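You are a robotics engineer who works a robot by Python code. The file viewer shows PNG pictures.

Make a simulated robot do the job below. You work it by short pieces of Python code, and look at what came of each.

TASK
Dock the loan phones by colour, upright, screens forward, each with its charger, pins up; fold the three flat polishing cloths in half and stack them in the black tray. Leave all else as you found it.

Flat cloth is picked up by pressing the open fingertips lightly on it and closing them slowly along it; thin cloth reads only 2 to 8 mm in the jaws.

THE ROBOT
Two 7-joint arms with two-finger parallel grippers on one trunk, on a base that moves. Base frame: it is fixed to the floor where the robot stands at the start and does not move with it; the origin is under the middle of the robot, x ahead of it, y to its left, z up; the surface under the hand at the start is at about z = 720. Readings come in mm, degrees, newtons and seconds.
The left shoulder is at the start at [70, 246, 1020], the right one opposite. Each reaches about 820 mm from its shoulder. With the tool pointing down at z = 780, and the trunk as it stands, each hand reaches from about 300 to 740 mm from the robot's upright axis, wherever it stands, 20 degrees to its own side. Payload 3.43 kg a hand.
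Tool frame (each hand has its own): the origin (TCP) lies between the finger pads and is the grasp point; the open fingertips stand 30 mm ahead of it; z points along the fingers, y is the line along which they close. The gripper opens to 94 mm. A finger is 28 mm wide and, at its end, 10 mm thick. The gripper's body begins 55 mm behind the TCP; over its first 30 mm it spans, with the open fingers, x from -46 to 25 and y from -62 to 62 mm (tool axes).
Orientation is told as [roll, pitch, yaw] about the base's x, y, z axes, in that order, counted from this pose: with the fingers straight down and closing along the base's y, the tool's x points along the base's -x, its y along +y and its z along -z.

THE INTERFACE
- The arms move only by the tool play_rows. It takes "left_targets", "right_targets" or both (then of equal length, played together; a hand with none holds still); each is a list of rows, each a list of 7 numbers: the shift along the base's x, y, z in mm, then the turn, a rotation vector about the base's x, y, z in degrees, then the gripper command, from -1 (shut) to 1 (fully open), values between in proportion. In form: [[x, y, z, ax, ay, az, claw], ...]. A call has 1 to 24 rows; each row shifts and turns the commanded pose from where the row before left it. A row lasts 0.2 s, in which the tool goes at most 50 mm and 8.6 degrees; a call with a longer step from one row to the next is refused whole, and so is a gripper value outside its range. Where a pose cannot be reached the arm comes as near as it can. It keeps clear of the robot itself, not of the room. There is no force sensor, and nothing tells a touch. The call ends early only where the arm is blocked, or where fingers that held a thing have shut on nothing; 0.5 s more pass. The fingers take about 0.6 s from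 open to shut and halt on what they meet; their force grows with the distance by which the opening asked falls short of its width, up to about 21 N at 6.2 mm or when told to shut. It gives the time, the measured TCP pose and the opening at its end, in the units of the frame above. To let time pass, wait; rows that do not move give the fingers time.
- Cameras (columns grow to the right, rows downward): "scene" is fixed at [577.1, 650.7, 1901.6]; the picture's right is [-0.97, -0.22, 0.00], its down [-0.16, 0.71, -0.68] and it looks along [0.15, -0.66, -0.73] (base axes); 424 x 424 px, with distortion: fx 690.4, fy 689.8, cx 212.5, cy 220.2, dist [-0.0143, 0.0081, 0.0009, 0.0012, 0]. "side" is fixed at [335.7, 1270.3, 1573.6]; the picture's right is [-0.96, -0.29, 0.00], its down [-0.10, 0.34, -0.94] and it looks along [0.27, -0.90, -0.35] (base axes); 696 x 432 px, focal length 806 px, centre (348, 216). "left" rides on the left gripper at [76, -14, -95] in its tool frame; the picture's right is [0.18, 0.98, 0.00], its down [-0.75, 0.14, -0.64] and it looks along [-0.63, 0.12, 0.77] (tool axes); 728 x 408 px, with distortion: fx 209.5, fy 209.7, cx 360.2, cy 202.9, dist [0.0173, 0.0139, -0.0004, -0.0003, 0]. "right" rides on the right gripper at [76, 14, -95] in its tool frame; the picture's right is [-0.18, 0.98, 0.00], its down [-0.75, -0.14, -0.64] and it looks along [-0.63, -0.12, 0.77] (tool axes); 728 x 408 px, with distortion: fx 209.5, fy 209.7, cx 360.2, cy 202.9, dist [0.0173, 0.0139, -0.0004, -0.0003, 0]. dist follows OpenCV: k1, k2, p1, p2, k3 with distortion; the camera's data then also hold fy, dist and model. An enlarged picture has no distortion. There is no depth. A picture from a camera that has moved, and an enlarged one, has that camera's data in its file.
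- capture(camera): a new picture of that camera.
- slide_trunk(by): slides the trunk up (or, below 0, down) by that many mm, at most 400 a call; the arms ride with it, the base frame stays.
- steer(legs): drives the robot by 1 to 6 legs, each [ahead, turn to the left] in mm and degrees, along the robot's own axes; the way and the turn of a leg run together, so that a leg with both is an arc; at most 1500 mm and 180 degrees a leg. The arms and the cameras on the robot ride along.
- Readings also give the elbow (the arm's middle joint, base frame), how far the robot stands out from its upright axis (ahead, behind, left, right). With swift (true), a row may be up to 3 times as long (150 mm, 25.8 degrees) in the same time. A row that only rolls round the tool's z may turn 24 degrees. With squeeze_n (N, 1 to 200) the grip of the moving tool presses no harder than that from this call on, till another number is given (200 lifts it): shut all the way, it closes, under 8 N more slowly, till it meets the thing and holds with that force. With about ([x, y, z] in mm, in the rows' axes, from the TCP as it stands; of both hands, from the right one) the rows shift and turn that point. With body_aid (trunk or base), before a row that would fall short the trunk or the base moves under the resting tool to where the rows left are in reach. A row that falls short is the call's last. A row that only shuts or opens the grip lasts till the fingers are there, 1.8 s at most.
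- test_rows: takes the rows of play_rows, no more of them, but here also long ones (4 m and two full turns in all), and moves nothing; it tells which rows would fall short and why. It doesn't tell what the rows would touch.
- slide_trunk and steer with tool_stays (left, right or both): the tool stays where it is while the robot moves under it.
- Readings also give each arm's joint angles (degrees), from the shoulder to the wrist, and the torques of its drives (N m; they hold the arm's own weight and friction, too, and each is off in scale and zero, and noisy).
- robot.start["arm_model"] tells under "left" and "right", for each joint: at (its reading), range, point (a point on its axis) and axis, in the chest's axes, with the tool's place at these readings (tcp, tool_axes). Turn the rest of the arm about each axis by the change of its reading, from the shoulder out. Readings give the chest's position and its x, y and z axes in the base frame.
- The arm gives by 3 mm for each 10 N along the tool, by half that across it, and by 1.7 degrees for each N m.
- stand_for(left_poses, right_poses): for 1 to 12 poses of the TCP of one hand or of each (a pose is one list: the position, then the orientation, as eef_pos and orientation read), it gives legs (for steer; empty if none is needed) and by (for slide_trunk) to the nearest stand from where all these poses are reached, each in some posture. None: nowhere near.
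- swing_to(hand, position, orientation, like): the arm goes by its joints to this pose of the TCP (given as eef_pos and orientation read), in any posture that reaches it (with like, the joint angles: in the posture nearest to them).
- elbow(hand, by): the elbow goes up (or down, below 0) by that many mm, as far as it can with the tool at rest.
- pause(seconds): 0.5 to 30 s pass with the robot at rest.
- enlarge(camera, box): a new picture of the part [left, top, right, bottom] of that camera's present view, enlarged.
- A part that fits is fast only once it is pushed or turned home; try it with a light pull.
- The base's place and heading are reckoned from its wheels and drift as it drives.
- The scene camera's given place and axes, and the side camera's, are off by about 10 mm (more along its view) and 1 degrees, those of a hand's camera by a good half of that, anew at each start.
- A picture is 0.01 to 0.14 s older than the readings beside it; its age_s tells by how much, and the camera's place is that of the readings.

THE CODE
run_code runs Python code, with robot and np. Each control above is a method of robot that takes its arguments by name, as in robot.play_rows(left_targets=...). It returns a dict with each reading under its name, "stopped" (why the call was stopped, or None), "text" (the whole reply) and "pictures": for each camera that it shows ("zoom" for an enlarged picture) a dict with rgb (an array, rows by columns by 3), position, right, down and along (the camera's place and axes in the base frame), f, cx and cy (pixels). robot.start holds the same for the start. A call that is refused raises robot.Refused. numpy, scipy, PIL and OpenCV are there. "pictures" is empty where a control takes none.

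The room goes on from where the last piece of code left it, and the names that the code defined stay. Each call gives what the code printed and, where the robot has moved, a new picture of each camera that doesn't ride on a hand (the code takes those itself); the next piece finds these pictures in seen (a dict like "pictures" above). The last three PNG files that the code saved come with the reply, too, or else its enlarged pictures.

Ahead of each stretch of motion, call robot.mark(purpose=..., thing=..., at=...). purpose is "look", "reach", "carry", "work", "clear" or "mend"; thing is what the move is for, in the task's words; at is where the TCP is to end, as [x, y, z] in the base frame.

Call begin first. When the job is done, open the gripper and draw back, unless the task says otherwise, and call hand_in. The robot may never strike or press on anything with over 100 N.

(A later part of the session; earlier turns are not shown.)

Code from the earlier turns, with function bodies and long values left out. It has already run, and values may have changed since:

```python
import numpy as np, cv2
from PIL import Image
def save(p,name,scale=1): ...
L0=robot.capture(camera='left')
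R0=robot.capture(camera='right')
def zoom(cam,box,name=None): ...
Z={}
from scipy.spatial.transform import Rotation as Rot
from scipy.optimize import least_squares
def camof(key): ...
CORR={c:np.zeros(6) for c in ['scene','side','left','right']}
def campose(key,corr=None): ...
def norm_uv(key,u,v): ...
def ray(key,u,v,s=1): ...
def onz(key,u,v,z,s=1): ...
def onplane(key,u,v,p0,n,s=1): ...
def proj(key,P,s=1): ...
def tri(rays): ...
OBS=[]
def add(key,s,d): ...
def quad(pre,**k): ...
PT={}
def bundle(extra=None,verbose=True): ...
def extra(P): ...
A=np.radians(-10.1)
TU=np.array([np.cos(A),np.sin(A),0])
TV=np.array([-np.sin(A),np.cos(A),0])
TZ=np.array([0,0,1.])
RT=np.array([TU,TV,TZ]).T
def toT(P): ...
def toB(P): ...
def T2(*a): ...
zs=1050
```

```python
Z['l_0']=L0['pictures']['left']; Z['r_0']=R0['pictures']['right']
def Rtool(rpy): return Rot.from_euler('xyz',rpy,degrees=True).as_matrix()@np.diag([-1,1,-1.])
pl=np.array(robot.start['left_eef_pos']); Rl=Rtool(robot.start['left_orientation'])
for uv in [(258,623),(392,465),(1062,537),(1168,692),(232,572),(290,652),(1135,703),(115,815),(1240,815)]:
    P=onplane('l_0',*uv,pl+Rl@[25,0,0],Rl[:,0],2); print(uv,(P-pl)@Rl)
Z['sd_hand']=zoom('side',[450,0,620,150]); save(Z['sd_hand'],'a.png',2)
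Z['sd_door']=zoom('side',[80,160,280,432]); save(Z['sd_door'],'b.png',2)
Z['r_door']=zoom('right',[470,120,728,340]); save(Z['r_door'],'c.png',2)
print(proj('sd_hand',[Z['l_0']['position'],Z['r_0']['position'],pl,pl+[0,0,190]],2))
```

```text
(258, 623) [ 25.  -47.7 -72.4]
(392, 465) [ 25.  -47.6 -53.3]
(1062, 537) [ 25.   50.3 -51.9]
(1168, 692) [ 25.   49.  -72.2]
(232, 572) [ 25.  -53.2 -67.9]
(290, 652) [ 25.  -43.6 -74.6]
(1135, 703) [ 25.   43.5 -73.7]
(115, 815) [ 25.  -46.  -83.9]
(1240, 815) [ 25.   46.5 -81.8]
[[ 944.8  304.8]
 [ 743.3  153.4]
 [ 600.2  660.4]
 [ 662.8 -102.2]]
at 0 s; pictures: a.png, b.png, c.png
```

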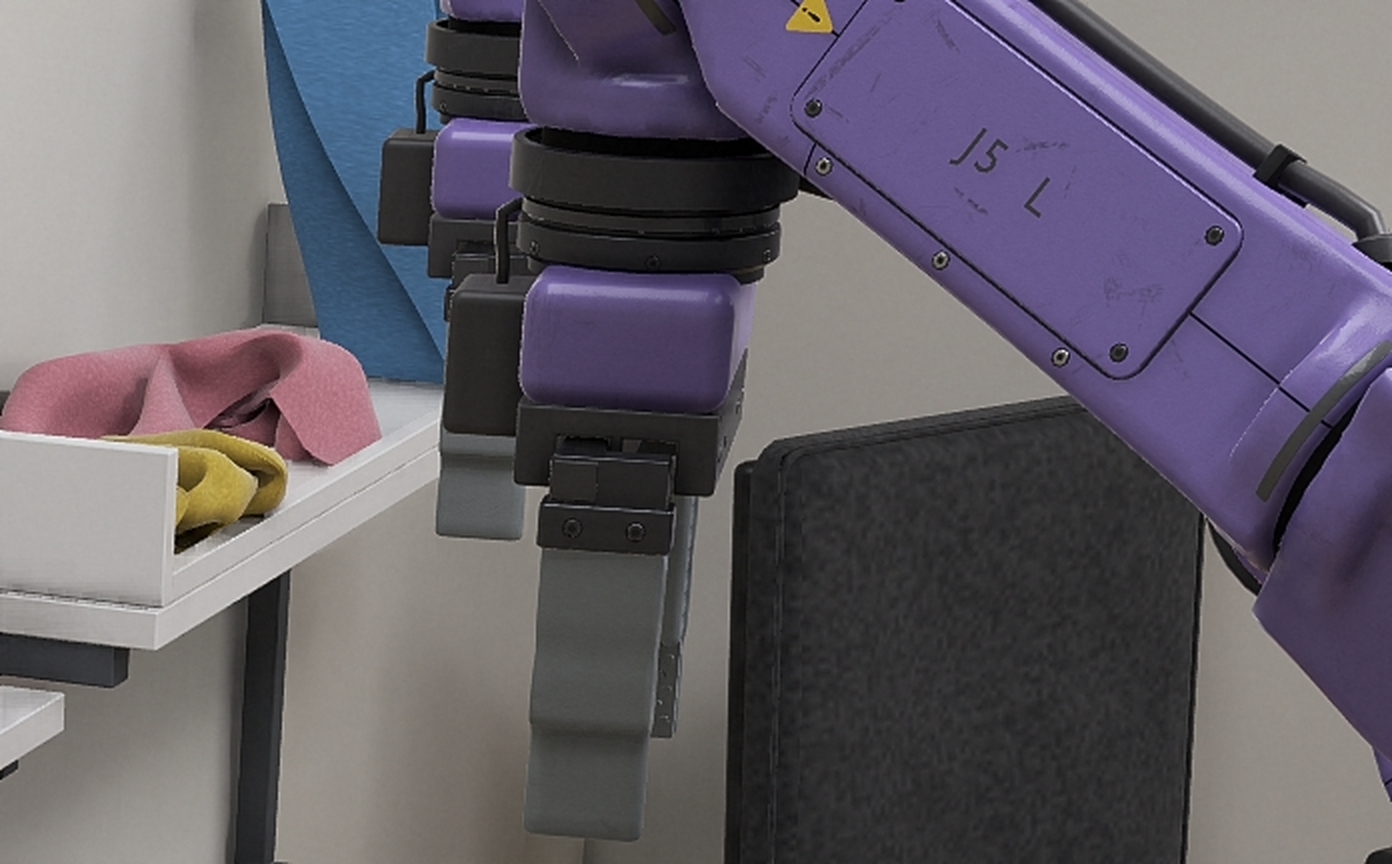

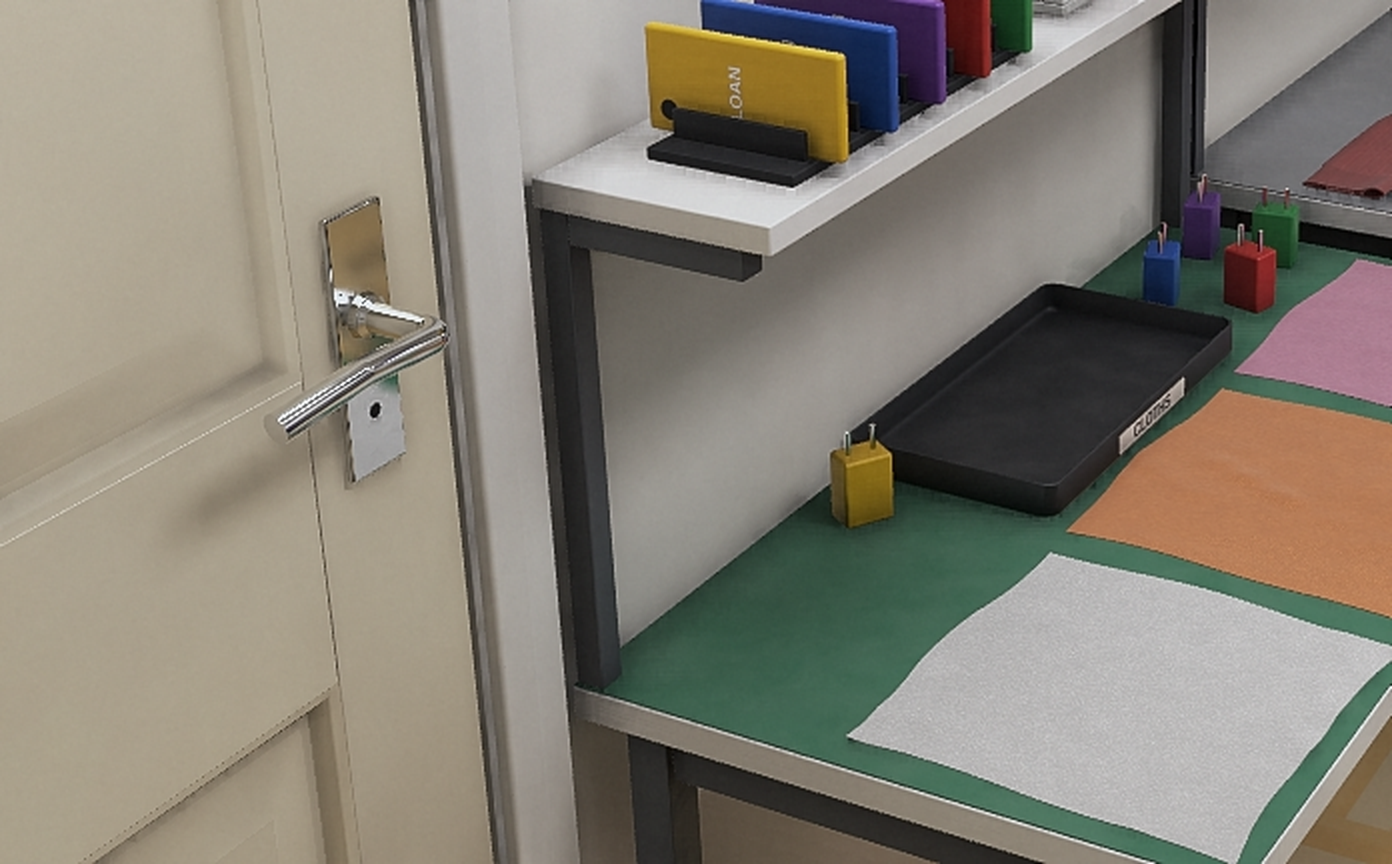

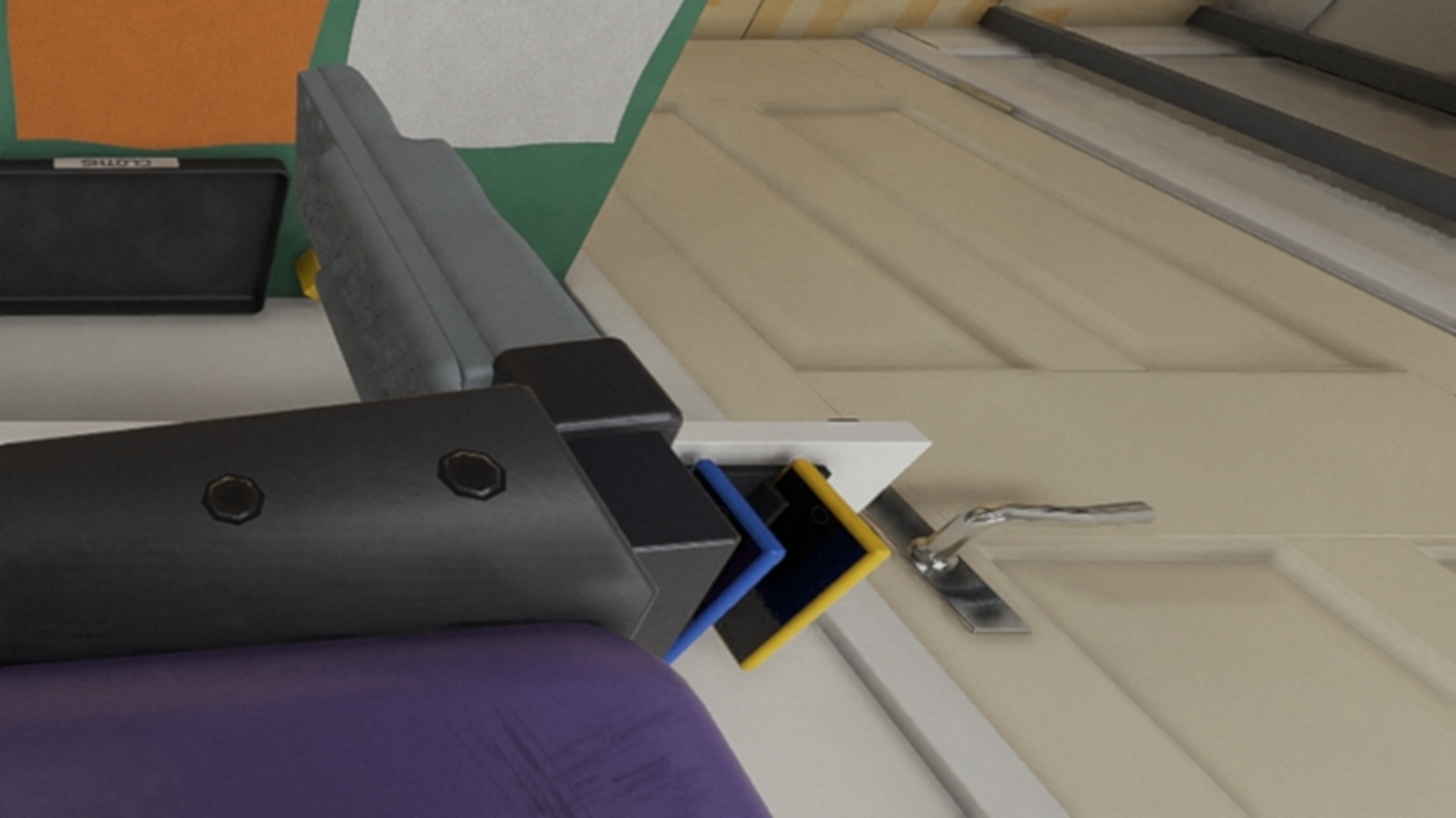

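```python
import time
AM=robot.start['arm_model']
def fk(h,q):
    m=AM[h]; R=np.eye(3); t=np.zeros(3); pts=[];axs=[]
    for i in range(7):
        a=np.array(m['axis'][i]);a=a/np.linalg.norm(a); p=np.array(m['point'][i])
        pts.append(R@p+t); axs.append(R@a)
        Ri=Rot.from_rotvec(a*np.radians(q[i]-m['at'][i])).as_matrix()
        t=R@(p-Ri@p)+t; R=R@Ri
    Ta=np.array(m['tool_axes']).T; U_,_,V_=np.linalg.svd(Ta)
    return R@np.array(m['tcp'])+t, R@U_@V_, np.array(pts), np.array(axs)
for h in ['left','right']:
    p,R,pts,axs=fk(h,np.zeros(7)); print(h,p,'\n',R.round(2),'\n',pts,'\n',np.round(axs,2).tolist())
zt=715.5
print('nb table corner',T2(('sd_rob',1143,503,2),('l_tab',0,100,2)) if 0 else '')
# neighbour table: front edge, from side and right views
for zz in (750,760,770):
    print(zz,toT(onz('sd_rob',1145,505,zz,2)),toT(onz('r_0',400,5,zz,2)),toT(onz('r_0',525,370,zz,2)),toT(onz('sc_tab',1272,140,zz,3)))
print('legs',toT(onz('sc_tab',945,920,0,3)),toT(onz('sc_tab',1118,912,0,3)),toT(onz('r_0',605,112,0,2)),toT(onz('r_0',910,107,0,2)),toT(onz('r_0',578,45,0,2)))
print('yellow pins',toT(onz('sd_tab',363,361,782.7,2)),toT(onz('sd_tab',394,352,782.7,2)))
for zz in (738,742,746):
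  print('tray',zz,[toT(onz('r_tab',*p,zz,2)) for p in [(630,479),(630,644),(455,560),(800,560)]],[toT(onz('sd_tab',*p,zz,2)) for p in [(720,321),(490,270),(720,204),(500,408)]])
print('tb back',toT(onz('r_tab',400,627,zt,2)),toT(onz('sd_tab',220,520,zt,2)))
Z['sd_y']=zoom('side',[235,285,315,335]); save(Z['sd_y'],'a.png',2)
Z['sc_y']=zoom('scene',[110,255,180,325]); save(Z['sc_y'],'b.png',2)
```

```text
left [  69.9  246.2 -813.9] 
 [[-1. -0.  0.]
 [-0.  1. -0.]
 [-0. -0. -1.]] 
 [[  69.9  177.2    0.1]
 [  69.9  246.4    0.1]
 [  69.9  246.4  -86.7]
 [  40.2  246.3 -289.4]
 [  69.9  246.4 -396.4]
 [  69.9  246.3 -623.9]
 [  69.9  246.2 -678.9]] 
 [[0.0, -1.0, 0.0], [1.0, -0.0, 0.0], [-0.0, 0.0, 1.0], [-0.0, 1.0, -0.0], [-0.0, 0.0, 1.0], [-0.0, -0.87, 0.5], [-0.0, 0.0, 1.0]]
right [  69.8 -246.3 -813.9] 
 [[-1.  0.  0.]
 [ 0.  1. -0.]
 [-0. -0. -1.]] 
 [[  69.9 -177.     0.1]
 [  69.9 -246.2    0.1]
 [  69.9 -246.2  -86.7]
 [  40.3 -246.2 -289.4]
 [  69.9 -246.2 -396.4]
 [  69.9 -246.3 -623.9]
 [  69.9 -246.2 -678.9]] 
 [[0.0, -1.0, 0.0], [-1.0, 0.0, -0.0], [0.0, -0.0, -1.0], [0.0, 1.0, -0.0], [0.0, -0.0, -1.0], [-0.0, -0.87, -0.5], [0.0, -0.0, -1.0]]
nb table corner 
750 [ 425.9 -617.2  750. ] [ 440.7 -602.4  750. ] [ 894.9 -622.7  750. ] [ 506.8 -621.5  750. ]
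760 [ 421.9 -593.7  760. ] [ 441.2 -596.9  760. ] [ 887.8 -616.9  760. ] [ 506.4 -609.6  760. ]
770 [ 417.9 -570.2  770. ] [ 441.6 -591.4  770. ] [ 880.7 -611.1  770. ] [ 506.  -597.8  770. ]
legs [ 580.9 -561.8    0. ] [ 464.8 -618.1    0. ] [ 594.4 -586.5    0. ] [592.  213.3   0. ] [ 465.6 -625.9    0. ]
yellow pins [951.1  -3.  782.7] [941.2 -20.9 782.7]
tray 738 [array([ 814.6, -220.5,  738. ]), array([ 995.6, -212.5,  738. ]), array([ 896.2, -374.2,  738. ]), array([896.8, -64.7, 738. ])] [array([ 830.6, -225.5,  738. ]), array([ 995.4, -225.2,  738. ]), array([ 908.8, -387.8,  738. ]), array([895.4, -62.3, 738. ])]
tray 742 [array([ 812.3, -220.8,  742. ]), array([ 992.2, -212.8,  742. ]), array([ 893.4, -373.5,  742. ]), array([894., -66., 742.])] [array([ 827.1, -218.2,  742. ]), array([ 991.1, -217.8,  742. ]), array([ 904.9, -379.7,  742. ]), array([891.6, -55.7, 742. ])]
tray 746 [array([ 810.1, -221.1,  746. ]), array([ 988.8, -213.2,  746. ]), array([ 890.6, -372.8,  746. ]), array([891.2, -67.4, 746. ])] [array([ 823.6, -210.8,  746. ]), array([ 986.7, -210.4,  746. ]), array([ 901. , -371.5,  746. ]), array([887.7, -49.1, 746. ])]
tb back [ 992.5 -440.1  715.5] [990.4  88.9 715.5]
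at 0 s; pictures: a.png, b.png
```

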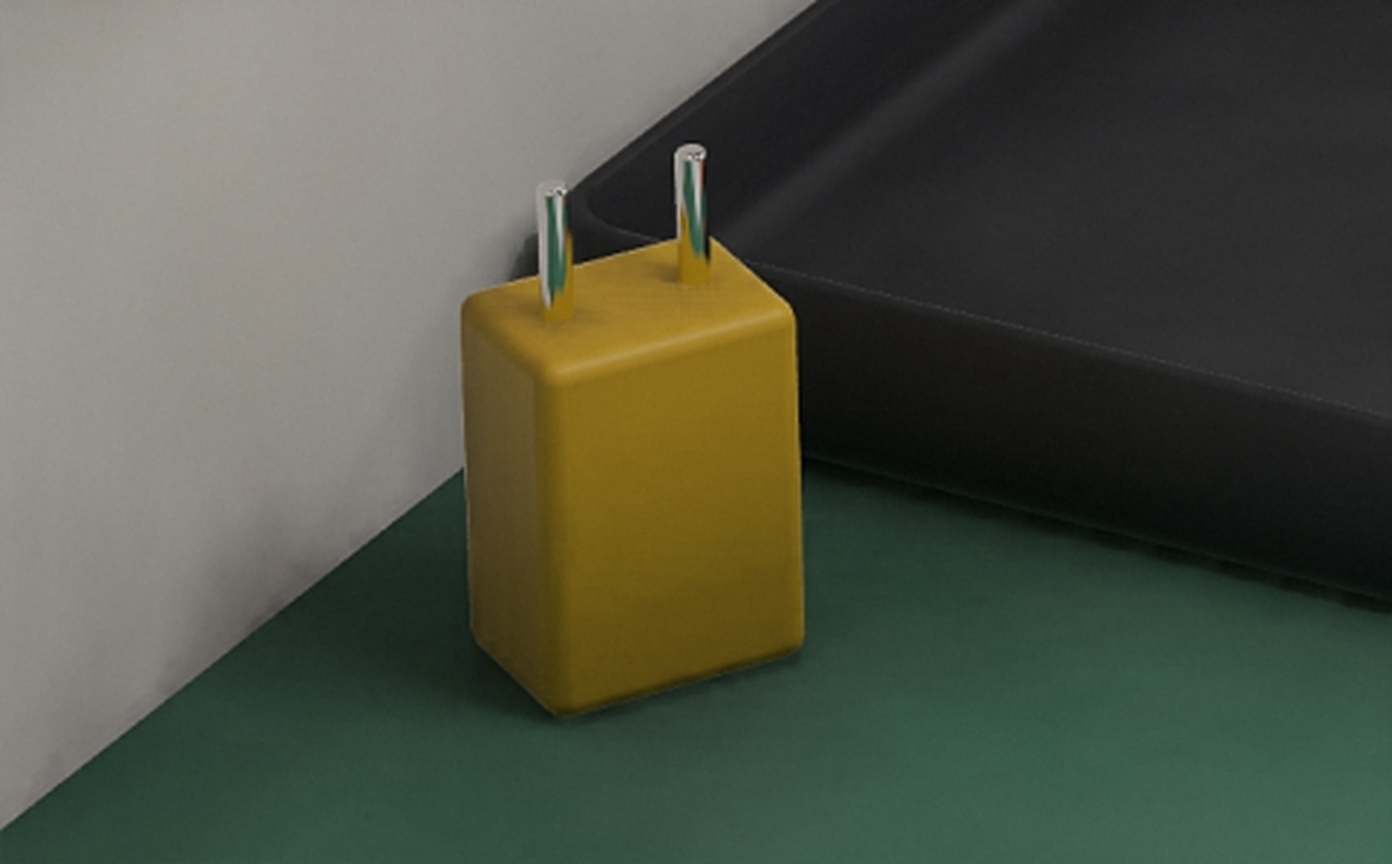

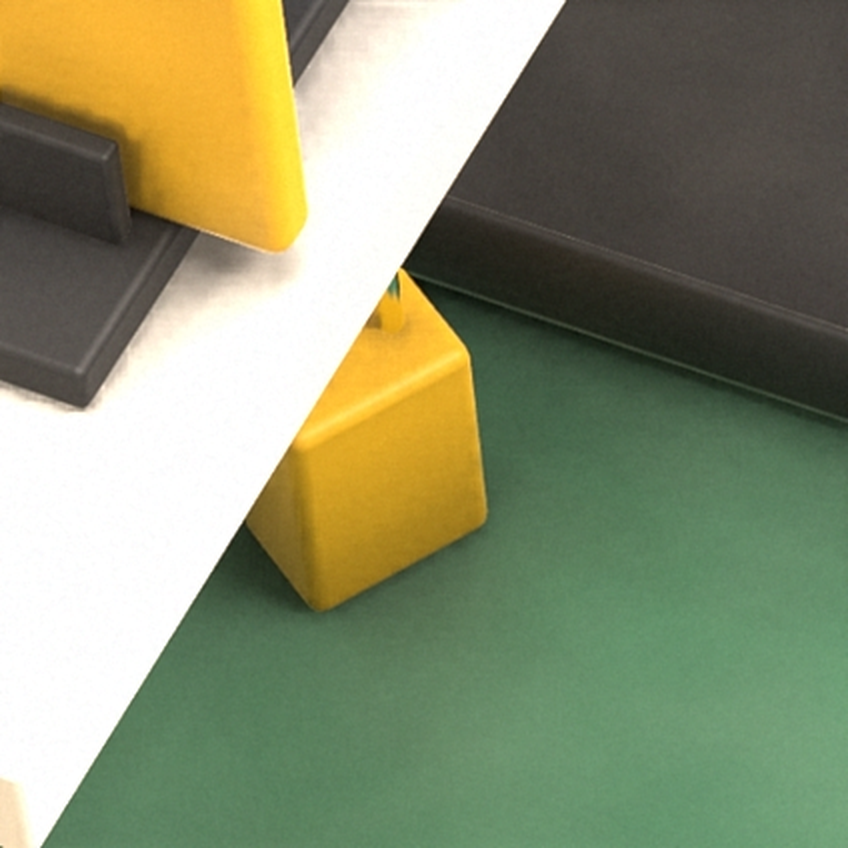

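```python
def rotm(a,t):
    x,y,z=a; c,s=np.cos(t),np.sin(t); C=1-c
    return np.array([[c+x*x*C,x*y*C-z*s,x*z*C+y*s],[y*x*C+z*s,c+y*y*C,y*z*C-x*s],[z*x*C-y*s,z*y*C+x*s,c+z*z*C]])
M0={}
for h in ['left','right']:
    p,R,pts,axs=fk(h,np.zeros(7)); M0[h]=(p,R,pts,axs/np.linalg.norm(axs,axis=1)[:,None])
def fk2(h,q):
    p0,R0_,P,Ax=M0[h]; R=np.eye(3);t=np.zeros(3);pts=np.zeros((7,3));axs=np.zeros((7,3))
    for i in range(7):
        pts[i]=R@P[i]+t;axs[i]=R@Ax[i]; Ri=rotm(Ax[i],np.radians(q[i])); t=R@(P[i]-Ri@P[i])+t;R=R@Ri
    return R@p0+t,R@R0_,pts,axs
RNG=np.array(AM['left']['range'])
def ik(h,p,R,q0,it=60,ns=0.0,elb=None):
    q=np.array(q0,float)
    for k in range(it):
        pp,RR,pts,axs=fk2(h,q)
        e=np.r_[p-pp,200*Rot.from_matrix(R@RR.T).as_rotvec()]
        J=np.vstack([np.cross(axs,pp-pts).T,200*axs.T])
        Ji=J.T@np.linalg.inv(J@J.T+25*np.eye(6)); dq=np.degrees(Ji@e)
        if ns and k<it-8:
            mid=RNG.mean(1);hr=(RNG[:,1]-RNG[:,0])/2; u=(q-mid)/hr
            g=-ns*(u**5)*10; dq+=(np.eye(7)-np.linalg.pinv(J)@J)@g
        m=np.abs(dq).max()
        if m>15: dq*=15/m
        q=np.clip(q+dq,RNG[:,0],RNG[:,1])
        if not ns and np.linalg.norm(e)<0.05: break
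    pp,RR,pts,axs=fk2(h,q)
    return q,np.linalg.norm(np.r_[p-pp,200*Rot.from_matrix(R@RR.T).as_rotvec()]),pts
def Rzy(z,y):
    z=np.array(z,float);z/=np.linalg.norm(z);y=np.array(y,float);y-=z*(y@z);y/=np.linalg.norm(y);return np.array([np.cross(y,z),y,z]).T
def Rz(d): return Rot.from_euler('z',d,degrees=True).as_matrix()
def Rfw(tilt,yaw=0): # pointing +U, tilted down, closing along V
    t=np.radians(tilt); return Rz(yaw)@Rzy([np.cos(t),0,-np.sin(t)],[0,1,0])
def margin(q): return np.minimum(q-RNG[:,0],RNG[:,1]-q).min()
def sols(h,p,R,chest,n=14,seed=0):
    rs=np.random.RandomState(seed);out=[]
    for i in range(n):
        q0=RNG[:,0]+(RNG[:,1]-RNG[:,0])*rs.uniform(.15,.85,7)
        q,e,pts=ik(h,np.array(p)-chest,R,q0,it=70,ns=1)
        if e<1 and not any(np.abs(q-o[0]).max()<25 for o in out): out.append((q,pts[3]+chest))
    return out
# phone frames
def phoneR(T,S): T=np.array(T,float);S=np.array(S,float); return np.array([T,S,np.cross(T,S)]).T
Rph0=phoneR([1,0,0],[0,-1,0]); Rph1=phoneR([0,0,1],[-1,0,0])
AL=20;TH=45
GL=Rph0.T@Rfw(AL); GR=Rph1.T@Rfw(TH)
chest=np.array([250,-180,1200.])
psi=-55; Rh=Rz(psi)@Rph0; Ph=np.array([650,-130,1190.])
keys=[('left','pick y',[861,160,1100],Rfw(AL)),('left','pick g',[861,-60,1100],Rfw(AL)),('left','hand',Ph+Rh@[25,0,-13],Rh@GL),
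('right','hand',Ph+Rh@[110,0,0],Rh@GR),('right','slot r',[942,-195,1210],Rfw(TH)),('right','slot p',[942,-534,1167],Rfw(TH))]
for h,n,p,R in keys:
    print(h,n)
    for q,e in sols(h,p,R,chest): print('   ',q.round(0),'elb',e.round(0),'m',round(margin(q)))
```

```text
left pick y
    [  98.   79.   76.  118.   10.   46. -116.] elb [ 405.  345. 1204.] m 26
    [ 105.   78.   68.  118. -147.  -46.   90.] elb [ 406.  344. 1212.] m 17
    [150.  57.  13. 118.  -2.  39. -74.] elb [ 427.  305. 1328.] m 20
    [151.  13. -10. 118. -31.  44.  -7.] elb [ 481.  135. 1432.] m 19
left pick g
    [ 104.   42.   69.  115.   -2.   80. -105.] elb [ 550.  238. 1247.] m 29
    [138.  16.  31. 115.  14.  61. -63.] elb [ 527.  130. 1394.] m 29
    [ 152.  -21.   12.  115. -144.  -41. -171.] elb [ 470.  -41. 1425.] m 1
    [ 107.   41.   66.  115. -136.  -79.  123.] elb [ 550.  234. 1258.] m 28
left hand
    [ 115.   65.   81.  142. -110.  -34.   58.] elb [ 459.  315. 1259.] m 2
    [ 115.   65.   80.  142.   53.   34. -139.] elb [ 458.  315. 1260.] m 2
    [166.  43.  32. 142. -17.  12. -38.] elb [ 398.  252. 1410.] m 2
    [ 146.   58.   51.  142.   45.   20. -114.] elb [ 433.  298. 1335.] m 2
right hand
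    [ 77.  63. 102. 121.  -6. -27.  16.] elb [ 474. -672. 1172.] m 23
    [106.  62.  71. 121.  29. -28. -13.] elb [ 475. -670. 1234.] m 23
    [148.  34.  21. 121.  93. -60. -40.] elb [ 475. -578. 1394.] m 22
    [ 153.   18.   11.  121. -113.   78.  100.] elb [ 473. -509. 1434.] m 17
right slot r
    [ 117.    9.   73.   65.   60.   77. -141.] elb [ 583. -443. 1324.] m 31
    [124.   6.  61.  65. -69. -69.  80.] elb [ 569. -431. 1351.] m 29
    [137.  -6.  35.  65. -43. -51.  68.] elb [ 531. -379. 1395.] m 17
right slot p
    [ 123.   53.   60.   82.   71.   58. -164.] elb [ 490. -644. 1292.] m 8
    [129.  51.  51.  82. -74. -53.  46.] elb [ 488. -636. 1311.] m 41
    [145.  -0. -18.  82.  53. -29. -39.] elb [ 510. -434. 1420.] m 23
    [147.  14.  -3.  82.   7. -23. -10.] elb [ 496. -497. 1421.] m 23
    [ -56.  127. -121.   82.  -77.  -57.   47.] elb [ 490. -643. 1295.] m 10
at 0 s; pictures: none, as the robot has not moved
```

```python
from scipy.optimize import fsolve
def simlegs(legs,x=0.5,y=1.0,th=-0.1):
    for a,t in legs:
        for i in range(50):
            th+=t/100; x+=a/50*np.cos(np.radians(th)); y+=a/50*np.sin(np.radians(th)); th+=t/100
    return np.array([x,y,th])
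goal=toB([235,-180,0])
f=lambda v:(simlegs([[70,v[0]],[v[1],0],[70,-10.0-v[0]]])[:2]-goal[:2])
v=fsolve(f,[-55,170]); legs=[[70,float(v[0])],[float(v[1]),0],[70,float(-10.0-v[0])]]; print(legs,simlegs(legs))
robot.mark(purpose='reach',thing='loan phones',at=toB([235+417,-180+76,1410]).tolist())
r=robot.steer(legs=legs); print(r['text'])
r=robot.slide_trunk(by=130); print(r['text'])
```

```text
[[70, -59.68075038209861], [170.3442136239821, 0], [70, 49.68075038209861]] [ 199.8 -218.4  -10.1]
t: 6.8
left_eef_pos: [620.4, -207.8, 1279.2]
left_orientation: [-0.1, -0.1, -8.9]
left_gripper_width: 94.1
left_joint angles: [163.5, -0.3, 39.2, 49.4, 59.0, -159.8, 103.3]
left_joint torques: [10.96, 2.5, 1.81, -6.95, 0.15, 0.06, 0.21]
left_elbow: [403.0, -23.0, 1291.0]
right_eef_pos: [627.8, -651.9, 1256.9]
right_orientation: [0.0, -0.1, -8.9]
right_gripper_width: 94.1
right_joint angles: [155.2, 11.3, -0.6, 36.4, 96.0, 162.4, 96.6]
right_joint torques: [11.26, -2.88, 1.07, -9.8, 0.07, 0.27, -0.15]
right_elbow: [363.0, -552.0, 1265.0]
trunk travel left (down, up): [-600.0, 240.0]
robot x, y, heading: [195.0, -220.1, -9.0]
stands out: [540.0, 270.0, 310.0, 420.0]
chest position: [196.6, -219.0, 1020.2]
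chest axes: [[0.9879, -0.1548, -0.0004], [0.1548, 0.9879, -0.0003], [0.0004, 0.0002, 1.0]]
t: 8.9
left_eef_pos: [620.4, -208.2, 1409.1]
left_orientation: [0.0, -0.1, -8.9]
left_gripper_width: 94.1
left_joint angles: [163.5, -0.3, 39.2, 49.4, 59.0, -159.8, 103.3]
left_joint torques: [10.82, 1.79, 1.44, -7.45, 0.26, -0.08, 0.26]
left_elbow: [403.0, -23.0, 1421.0]
right_eef_pos: [628.0, -652.6, 1386.5]
right_orientation: [0.0, -0.1, -8.9]
right_gripper_width: 94.1
right_joint angles: [155.1, 11.3, -0.7, 36.3, 96.1, 162.4, 96.5]
right_joint torques: [11.8, -3.26, 1.44, -10.16, -0.04, 0.25, -0.19]
right_elbow: [363.0, -552.0, 1395.0]
trunk travel left (down, up): [-730.0, 110.0]
robot x, y, heading: [194.9, -220.1, -9.0]
stands out: [540.0, 270.0, 310.0, 420.0]
chest position: [196.6, -219.4, 1150.1]
chest axes: [[0.9879, -0.1549, -0.0004], [0.1549, 0.9879, 0.0001], [0.0004, -0.0002, 1.0]]
at 9 s; pictures: scene, side
```

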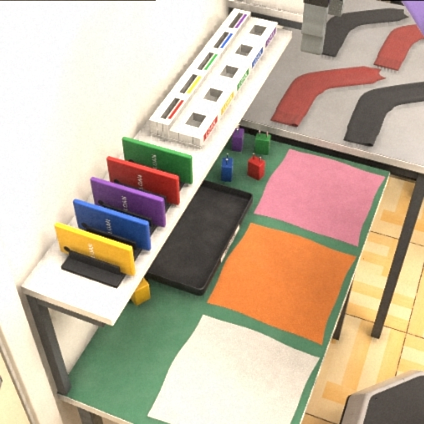

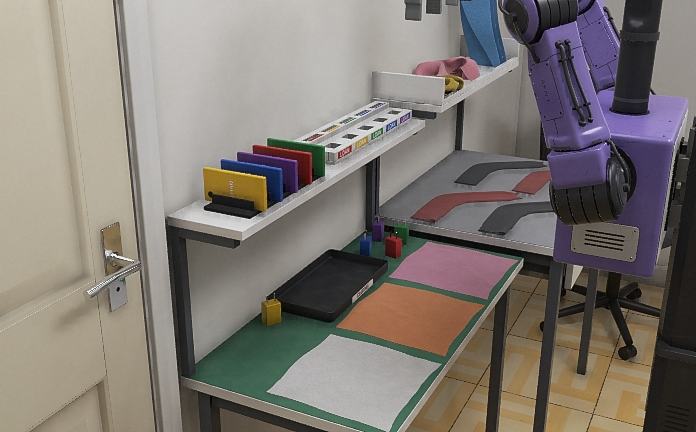

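```python
ST=r
Z['l_1']=robot.capture(camera='left')['pictures']['left']; Z['r_1']=robot.capture(camera='right')['pictures']['right']
save(Z['l_1'],'a.png',2); save(Z['r_1'],'b.png',2)
```

```text
at 9 s; pictures: a.png, b.png
```

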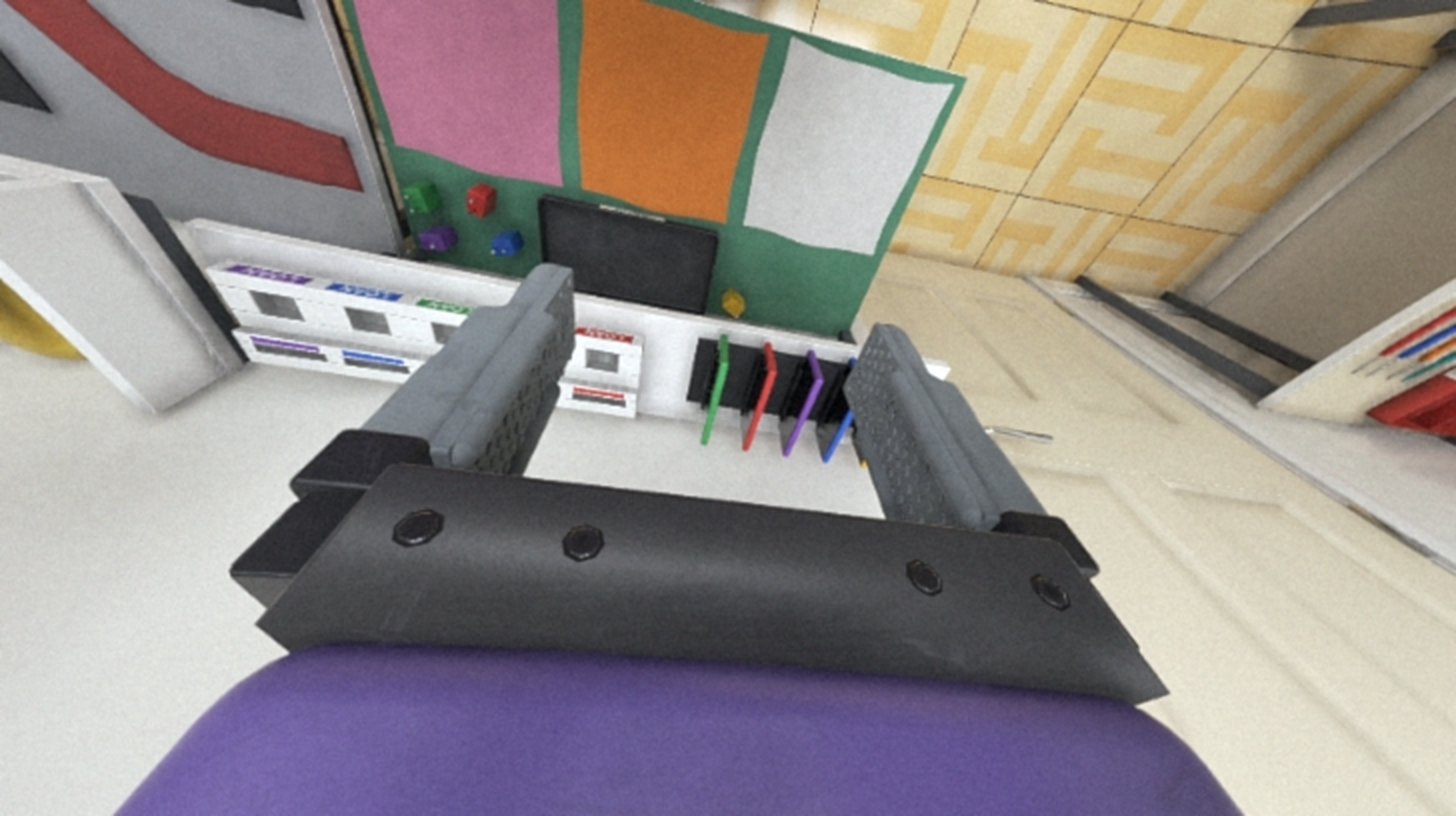

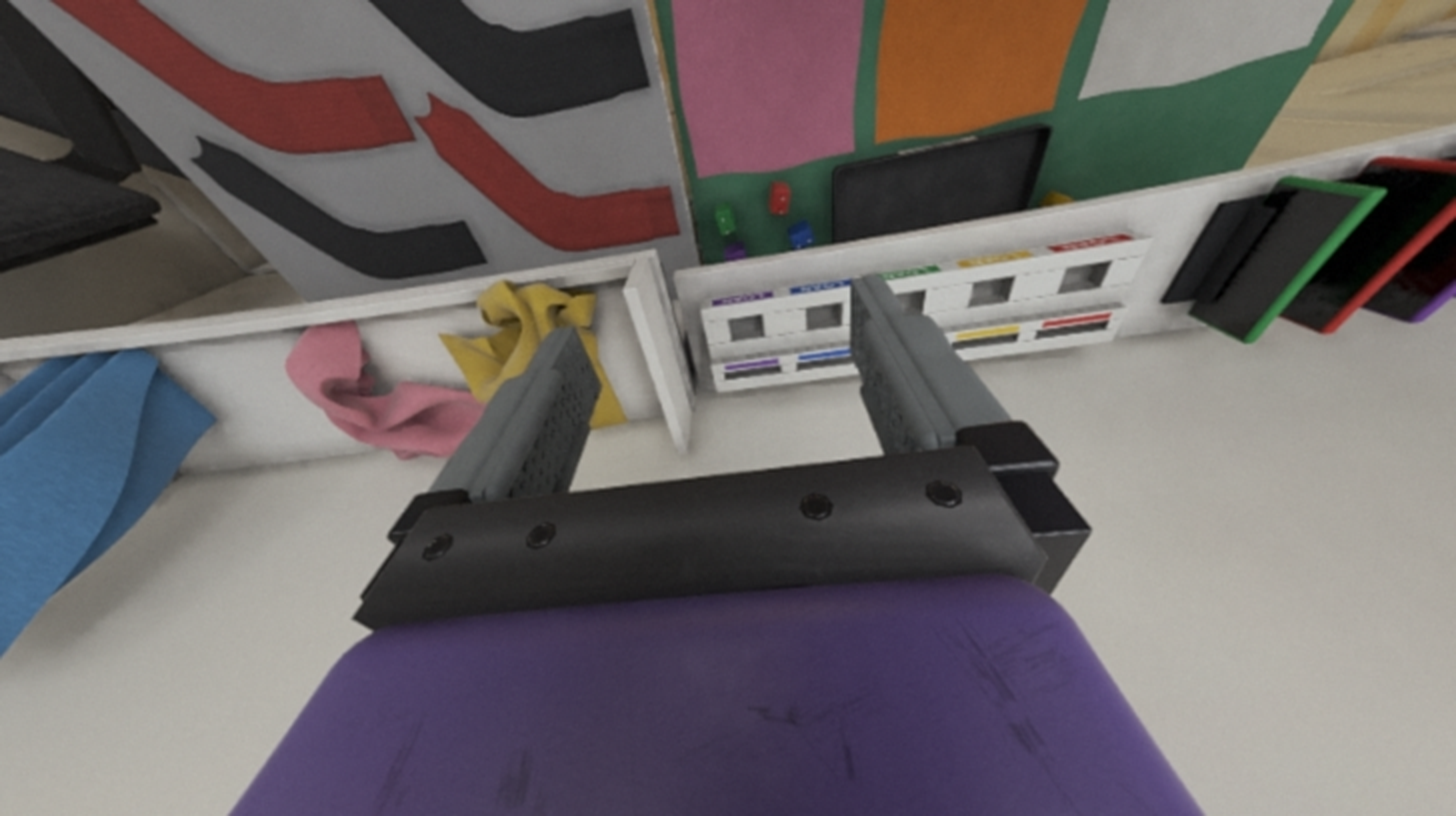

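```python
from scipy.ndimage import map_coordinates, gaussian_filter
from scipy.sparse import lil_matrix
DR=np.zeros(3); EP0=set(k for k in Z if k not in('l_1','r_1'))
def campose(key,corr=None,dr=None):
    p=Z[key]; c=(corr or CORR)[camof(key)]
    if '_R' not in p:
        R=np.array([p['right'],p['down'],p['along']]).T; U,_,Vt=np.linalg.svd(R); p['_R']=U@Vt
    R=p['_R']; o=p['position']+R@c[:3]; R=R@Rot.from_rotvec(np.radians(c[3:])).as_matrix()
    if key in EP0 or camof(key) in('scene','side'):
        d=DR if dr is None else dr; Q=rotm([0,0,1],np.radians(d[2])); c0=np.array([800,-400,0.]); o=Q@(o-c0)+c0+[d[0],d[1],0]; R=Q@R
    return o,R
PRE={'scene':'sc','side':'sd','left':'l','right':'r'}; NZ=[0]
def full(cam):
    NZ[0]+=1; k=f'{PRE[cam]}_f{NZ[0]}'; Z[k]=robot.capture(camera=cam)['pictures'][cam]; return k
def zoomat(fk_,P,minw=None,pad=1.3):
    cam=camof(fk_); H,W=Z[fk_]['rgb'].shape[:2]; uv=proj(fk_,P); c=(uv.min(0)+uv.max(0))/2; e=(uv.max(0)-uv.min(0))*pad
    w=max(e[0],e[1]*W/H,minw or W/6); w=min(w,W); h=w*H/W
    x0=np.clip(c[0]-w/2,0,W-w); y0=np.clip(c[1]-h/2,0,H-h)
    NZ[0]+=1; k=f'{PRE[cam]}_z{NZ[0]}'; Z[k]=robot.enlarge(camera=cam,box=[int(x0),int(y0),int(min(W,np.ceil(x0+w))),int(min(H,np.ceil(y0+h)))])['pictures']['zoom']; return k
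HUE={'r':0,'y':24,'g':66,'b':110,'p':137}
def colmask(rgb,c,smin=90,dh=12):
    hsv=cv2.cvtColor(np.ascontiguousarray(rgb.astype(np.uint8)),cv2.COLOR_RGB2HSV).astype(int); d=np.abs((hsv[...,0]-HUE[c]+90)%180-90)
    return ((d<dh)&(hsv[...,1]>smin)&(hsv[...,2]>40)).astype(np.uint8)
def fitquad(key,Q3,c):
    rgb=Z[key]['rgb'].astype(float); q=proj(key,Q3); m=colmask(rgb,c); m=cv2.morphologyEx(m,cv2.MORPH_CLOSE,np.ones((5,5),np.uint8))
    n,lab,st,cen=cv2.connectedComponentsWithStats(m); area=abs(cv2.contourArea(q.astype(np.float32)))
    best=None
    for i in range(1,n):
        hull=cv2.convexHull(np.argwhere(lab==i)[:,::-1].astype(np.float32)); a=cv2.contourArea(hull)
        if 0.65<a/area<1.35:
            mm=cv2.moments(hull); cc=np.array([mm['m10'],mm['m01']])/mm['m00']+.5; d=np.linalg.norm(cc-q.mean(0))
            if best is None or d<best[0]: best=(d,cc)
    if best is None or best[0]>70: return None
    mm=cv2.moments(q.astype(np.float32)); q=q+best[1]-np.array([mm['m10'],mm['m01']])/mm['m00']
    g=gaussian_filter(rgb.min(2),0.7)
    for it in range(3):
        lines=[]
        for i in range(4):
            a,b=q[i],q[(i+1)%4]; d=(b-a)/np.linalg.norm(b-a); nn=np.array([d[1],-d[0]]); nn*=np.sign(nn@(a-q.mean(0)))
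            ts=np.arange(-3,3.01,.25); offs=[]; fr=np.linspace(.25,.75,9) if np.linalg.norm(b-a)<40 else np.linspace(.1,.9,25)
            for f_ in fr:
                pts=a+(b-a)*f_+ts[:,None]*nn; s=map_coordinates(g,[pts[:,1]-.5,pts[:,0]-.5],order=1); ds=np.clip(np.diff(s),0,None)**2
                offs.append((ds*(ts[1:]-.125)).sum()/(ds.sum()+1e-9))
            offs=np.array(offs)
            if len(fr)>9:
                co=np.polyfit(fr,offs,1); ok=np.abs(np.polyval(co,fr)-offs)<max(0.3,1.5*np.std(np.polyval(co,fr)-offs)); co=np.polyfit(fr[ok],offs[ok],1)
            else: co=[0,np.median(offs)]
            lines.append(np.cross(np.r_[a+nn*np.polyval(co,0),1],np.r_[b+nn*np.polyval(co,1),1]))
        q=np.array([(lambda x:x[:2]/x[2])(np.cross(lines[i-1],lines[i])) for i in range(4)])
    return q
QN={'st':['LB','LF','RF','RB'],'lb':['LT','LB','RB','RT']}
def measure_dock(fk_,items,keep=True):
    out=[]
    for it in items:
        names=[it+'_'+s for s in QN[it[:2]]]; Q3=np.array([PT[n] for n in names]); k=zoomat(fk_,Q3,pad=1.6); q=fitquad(k,Q3,it[-1])
        if q is None: print(it,'none'); continue
        d=q-proj(k,Q3); print(camof(k),it,'off',d.mean(0).round(1),'spread',np.abs(d-d.mean(0)).max().round(1),'f',round(Z[k]['f']))
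        if keep:
            for n,uv in zip(names,q): OBS.append((n,k,*uv))
        out.append((k,q))
    return out
o1=measure_dock('l_1',['st_p','st_b','st_r','lb_p','lb_b','lb_r'])
o2=measure_dock('r_1',['st_p','st_y','st_r','lb_p','lb_y','lb_r'])
def show(k,name,pts=None,s=2,col=(255,0,255)):
    im=cv2.resize(Z[k]['rgb'].astype(np.uint8),None,fx=s,fy=s,interpolation=cv2.INTER_CUBIC)
    if pts is not None:
        for u,v in np.atleast_2d(pts): cv2.drawMarker(im,(int(u*s),int(v*s)),col,cv2.MARKER_CROSS,9,1)
    if name: Image.fromarray(im).save(name)
    return im
Image.fromarray(np.vstack([np.hstack([show(k,None,q,1) for k,q in (o1[0],o1[3])]),np.hstack([show(k,None,q,1) for k,q in (o2[1],o2[4])])])).save('a.png')
Z['l_1t']=zoom('left',[180,0,500,179]); save(Z['l_1t'],'b.png',2)
Z['r_1t']=zoom('right',[330,0,680,196]); save(Z['r_1t'],'c.png',2)
```

```text
left st_p off [ 6.8 -9.6] spread 1.5 f 1264
left st_b off [ 6.9 -9.4] spread 1.2 f 1252
left st_r off [  7.4 -10.1] spread 0.9 f 1242
left lb_p off [  5.7 -10.3] spread 2.3 f 1248
left lb_b off [  6.1 -10.6] spread 1.0 f 1246
left lb_r off [  7.8 -11.1] spread 0.5 f 1244
right st_p off [  5.6 -11.9] spread 1.1 f 1244
right st_y off [  6.3 -14.1] spread 0.7 f 1247
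right st_r off [  7.2 -15. ] spread 1.7 f 1250
right lb_p off [  4.8 -12.7] spread 1.4 f 1247
right lb_y off [  9.3 -16.4] spread 0.9 f 1241
right lb_r off [  8.1 -17. ] spread 4.0 f 1238
at 9 s; pictures: a.png, b.png, c.png
```

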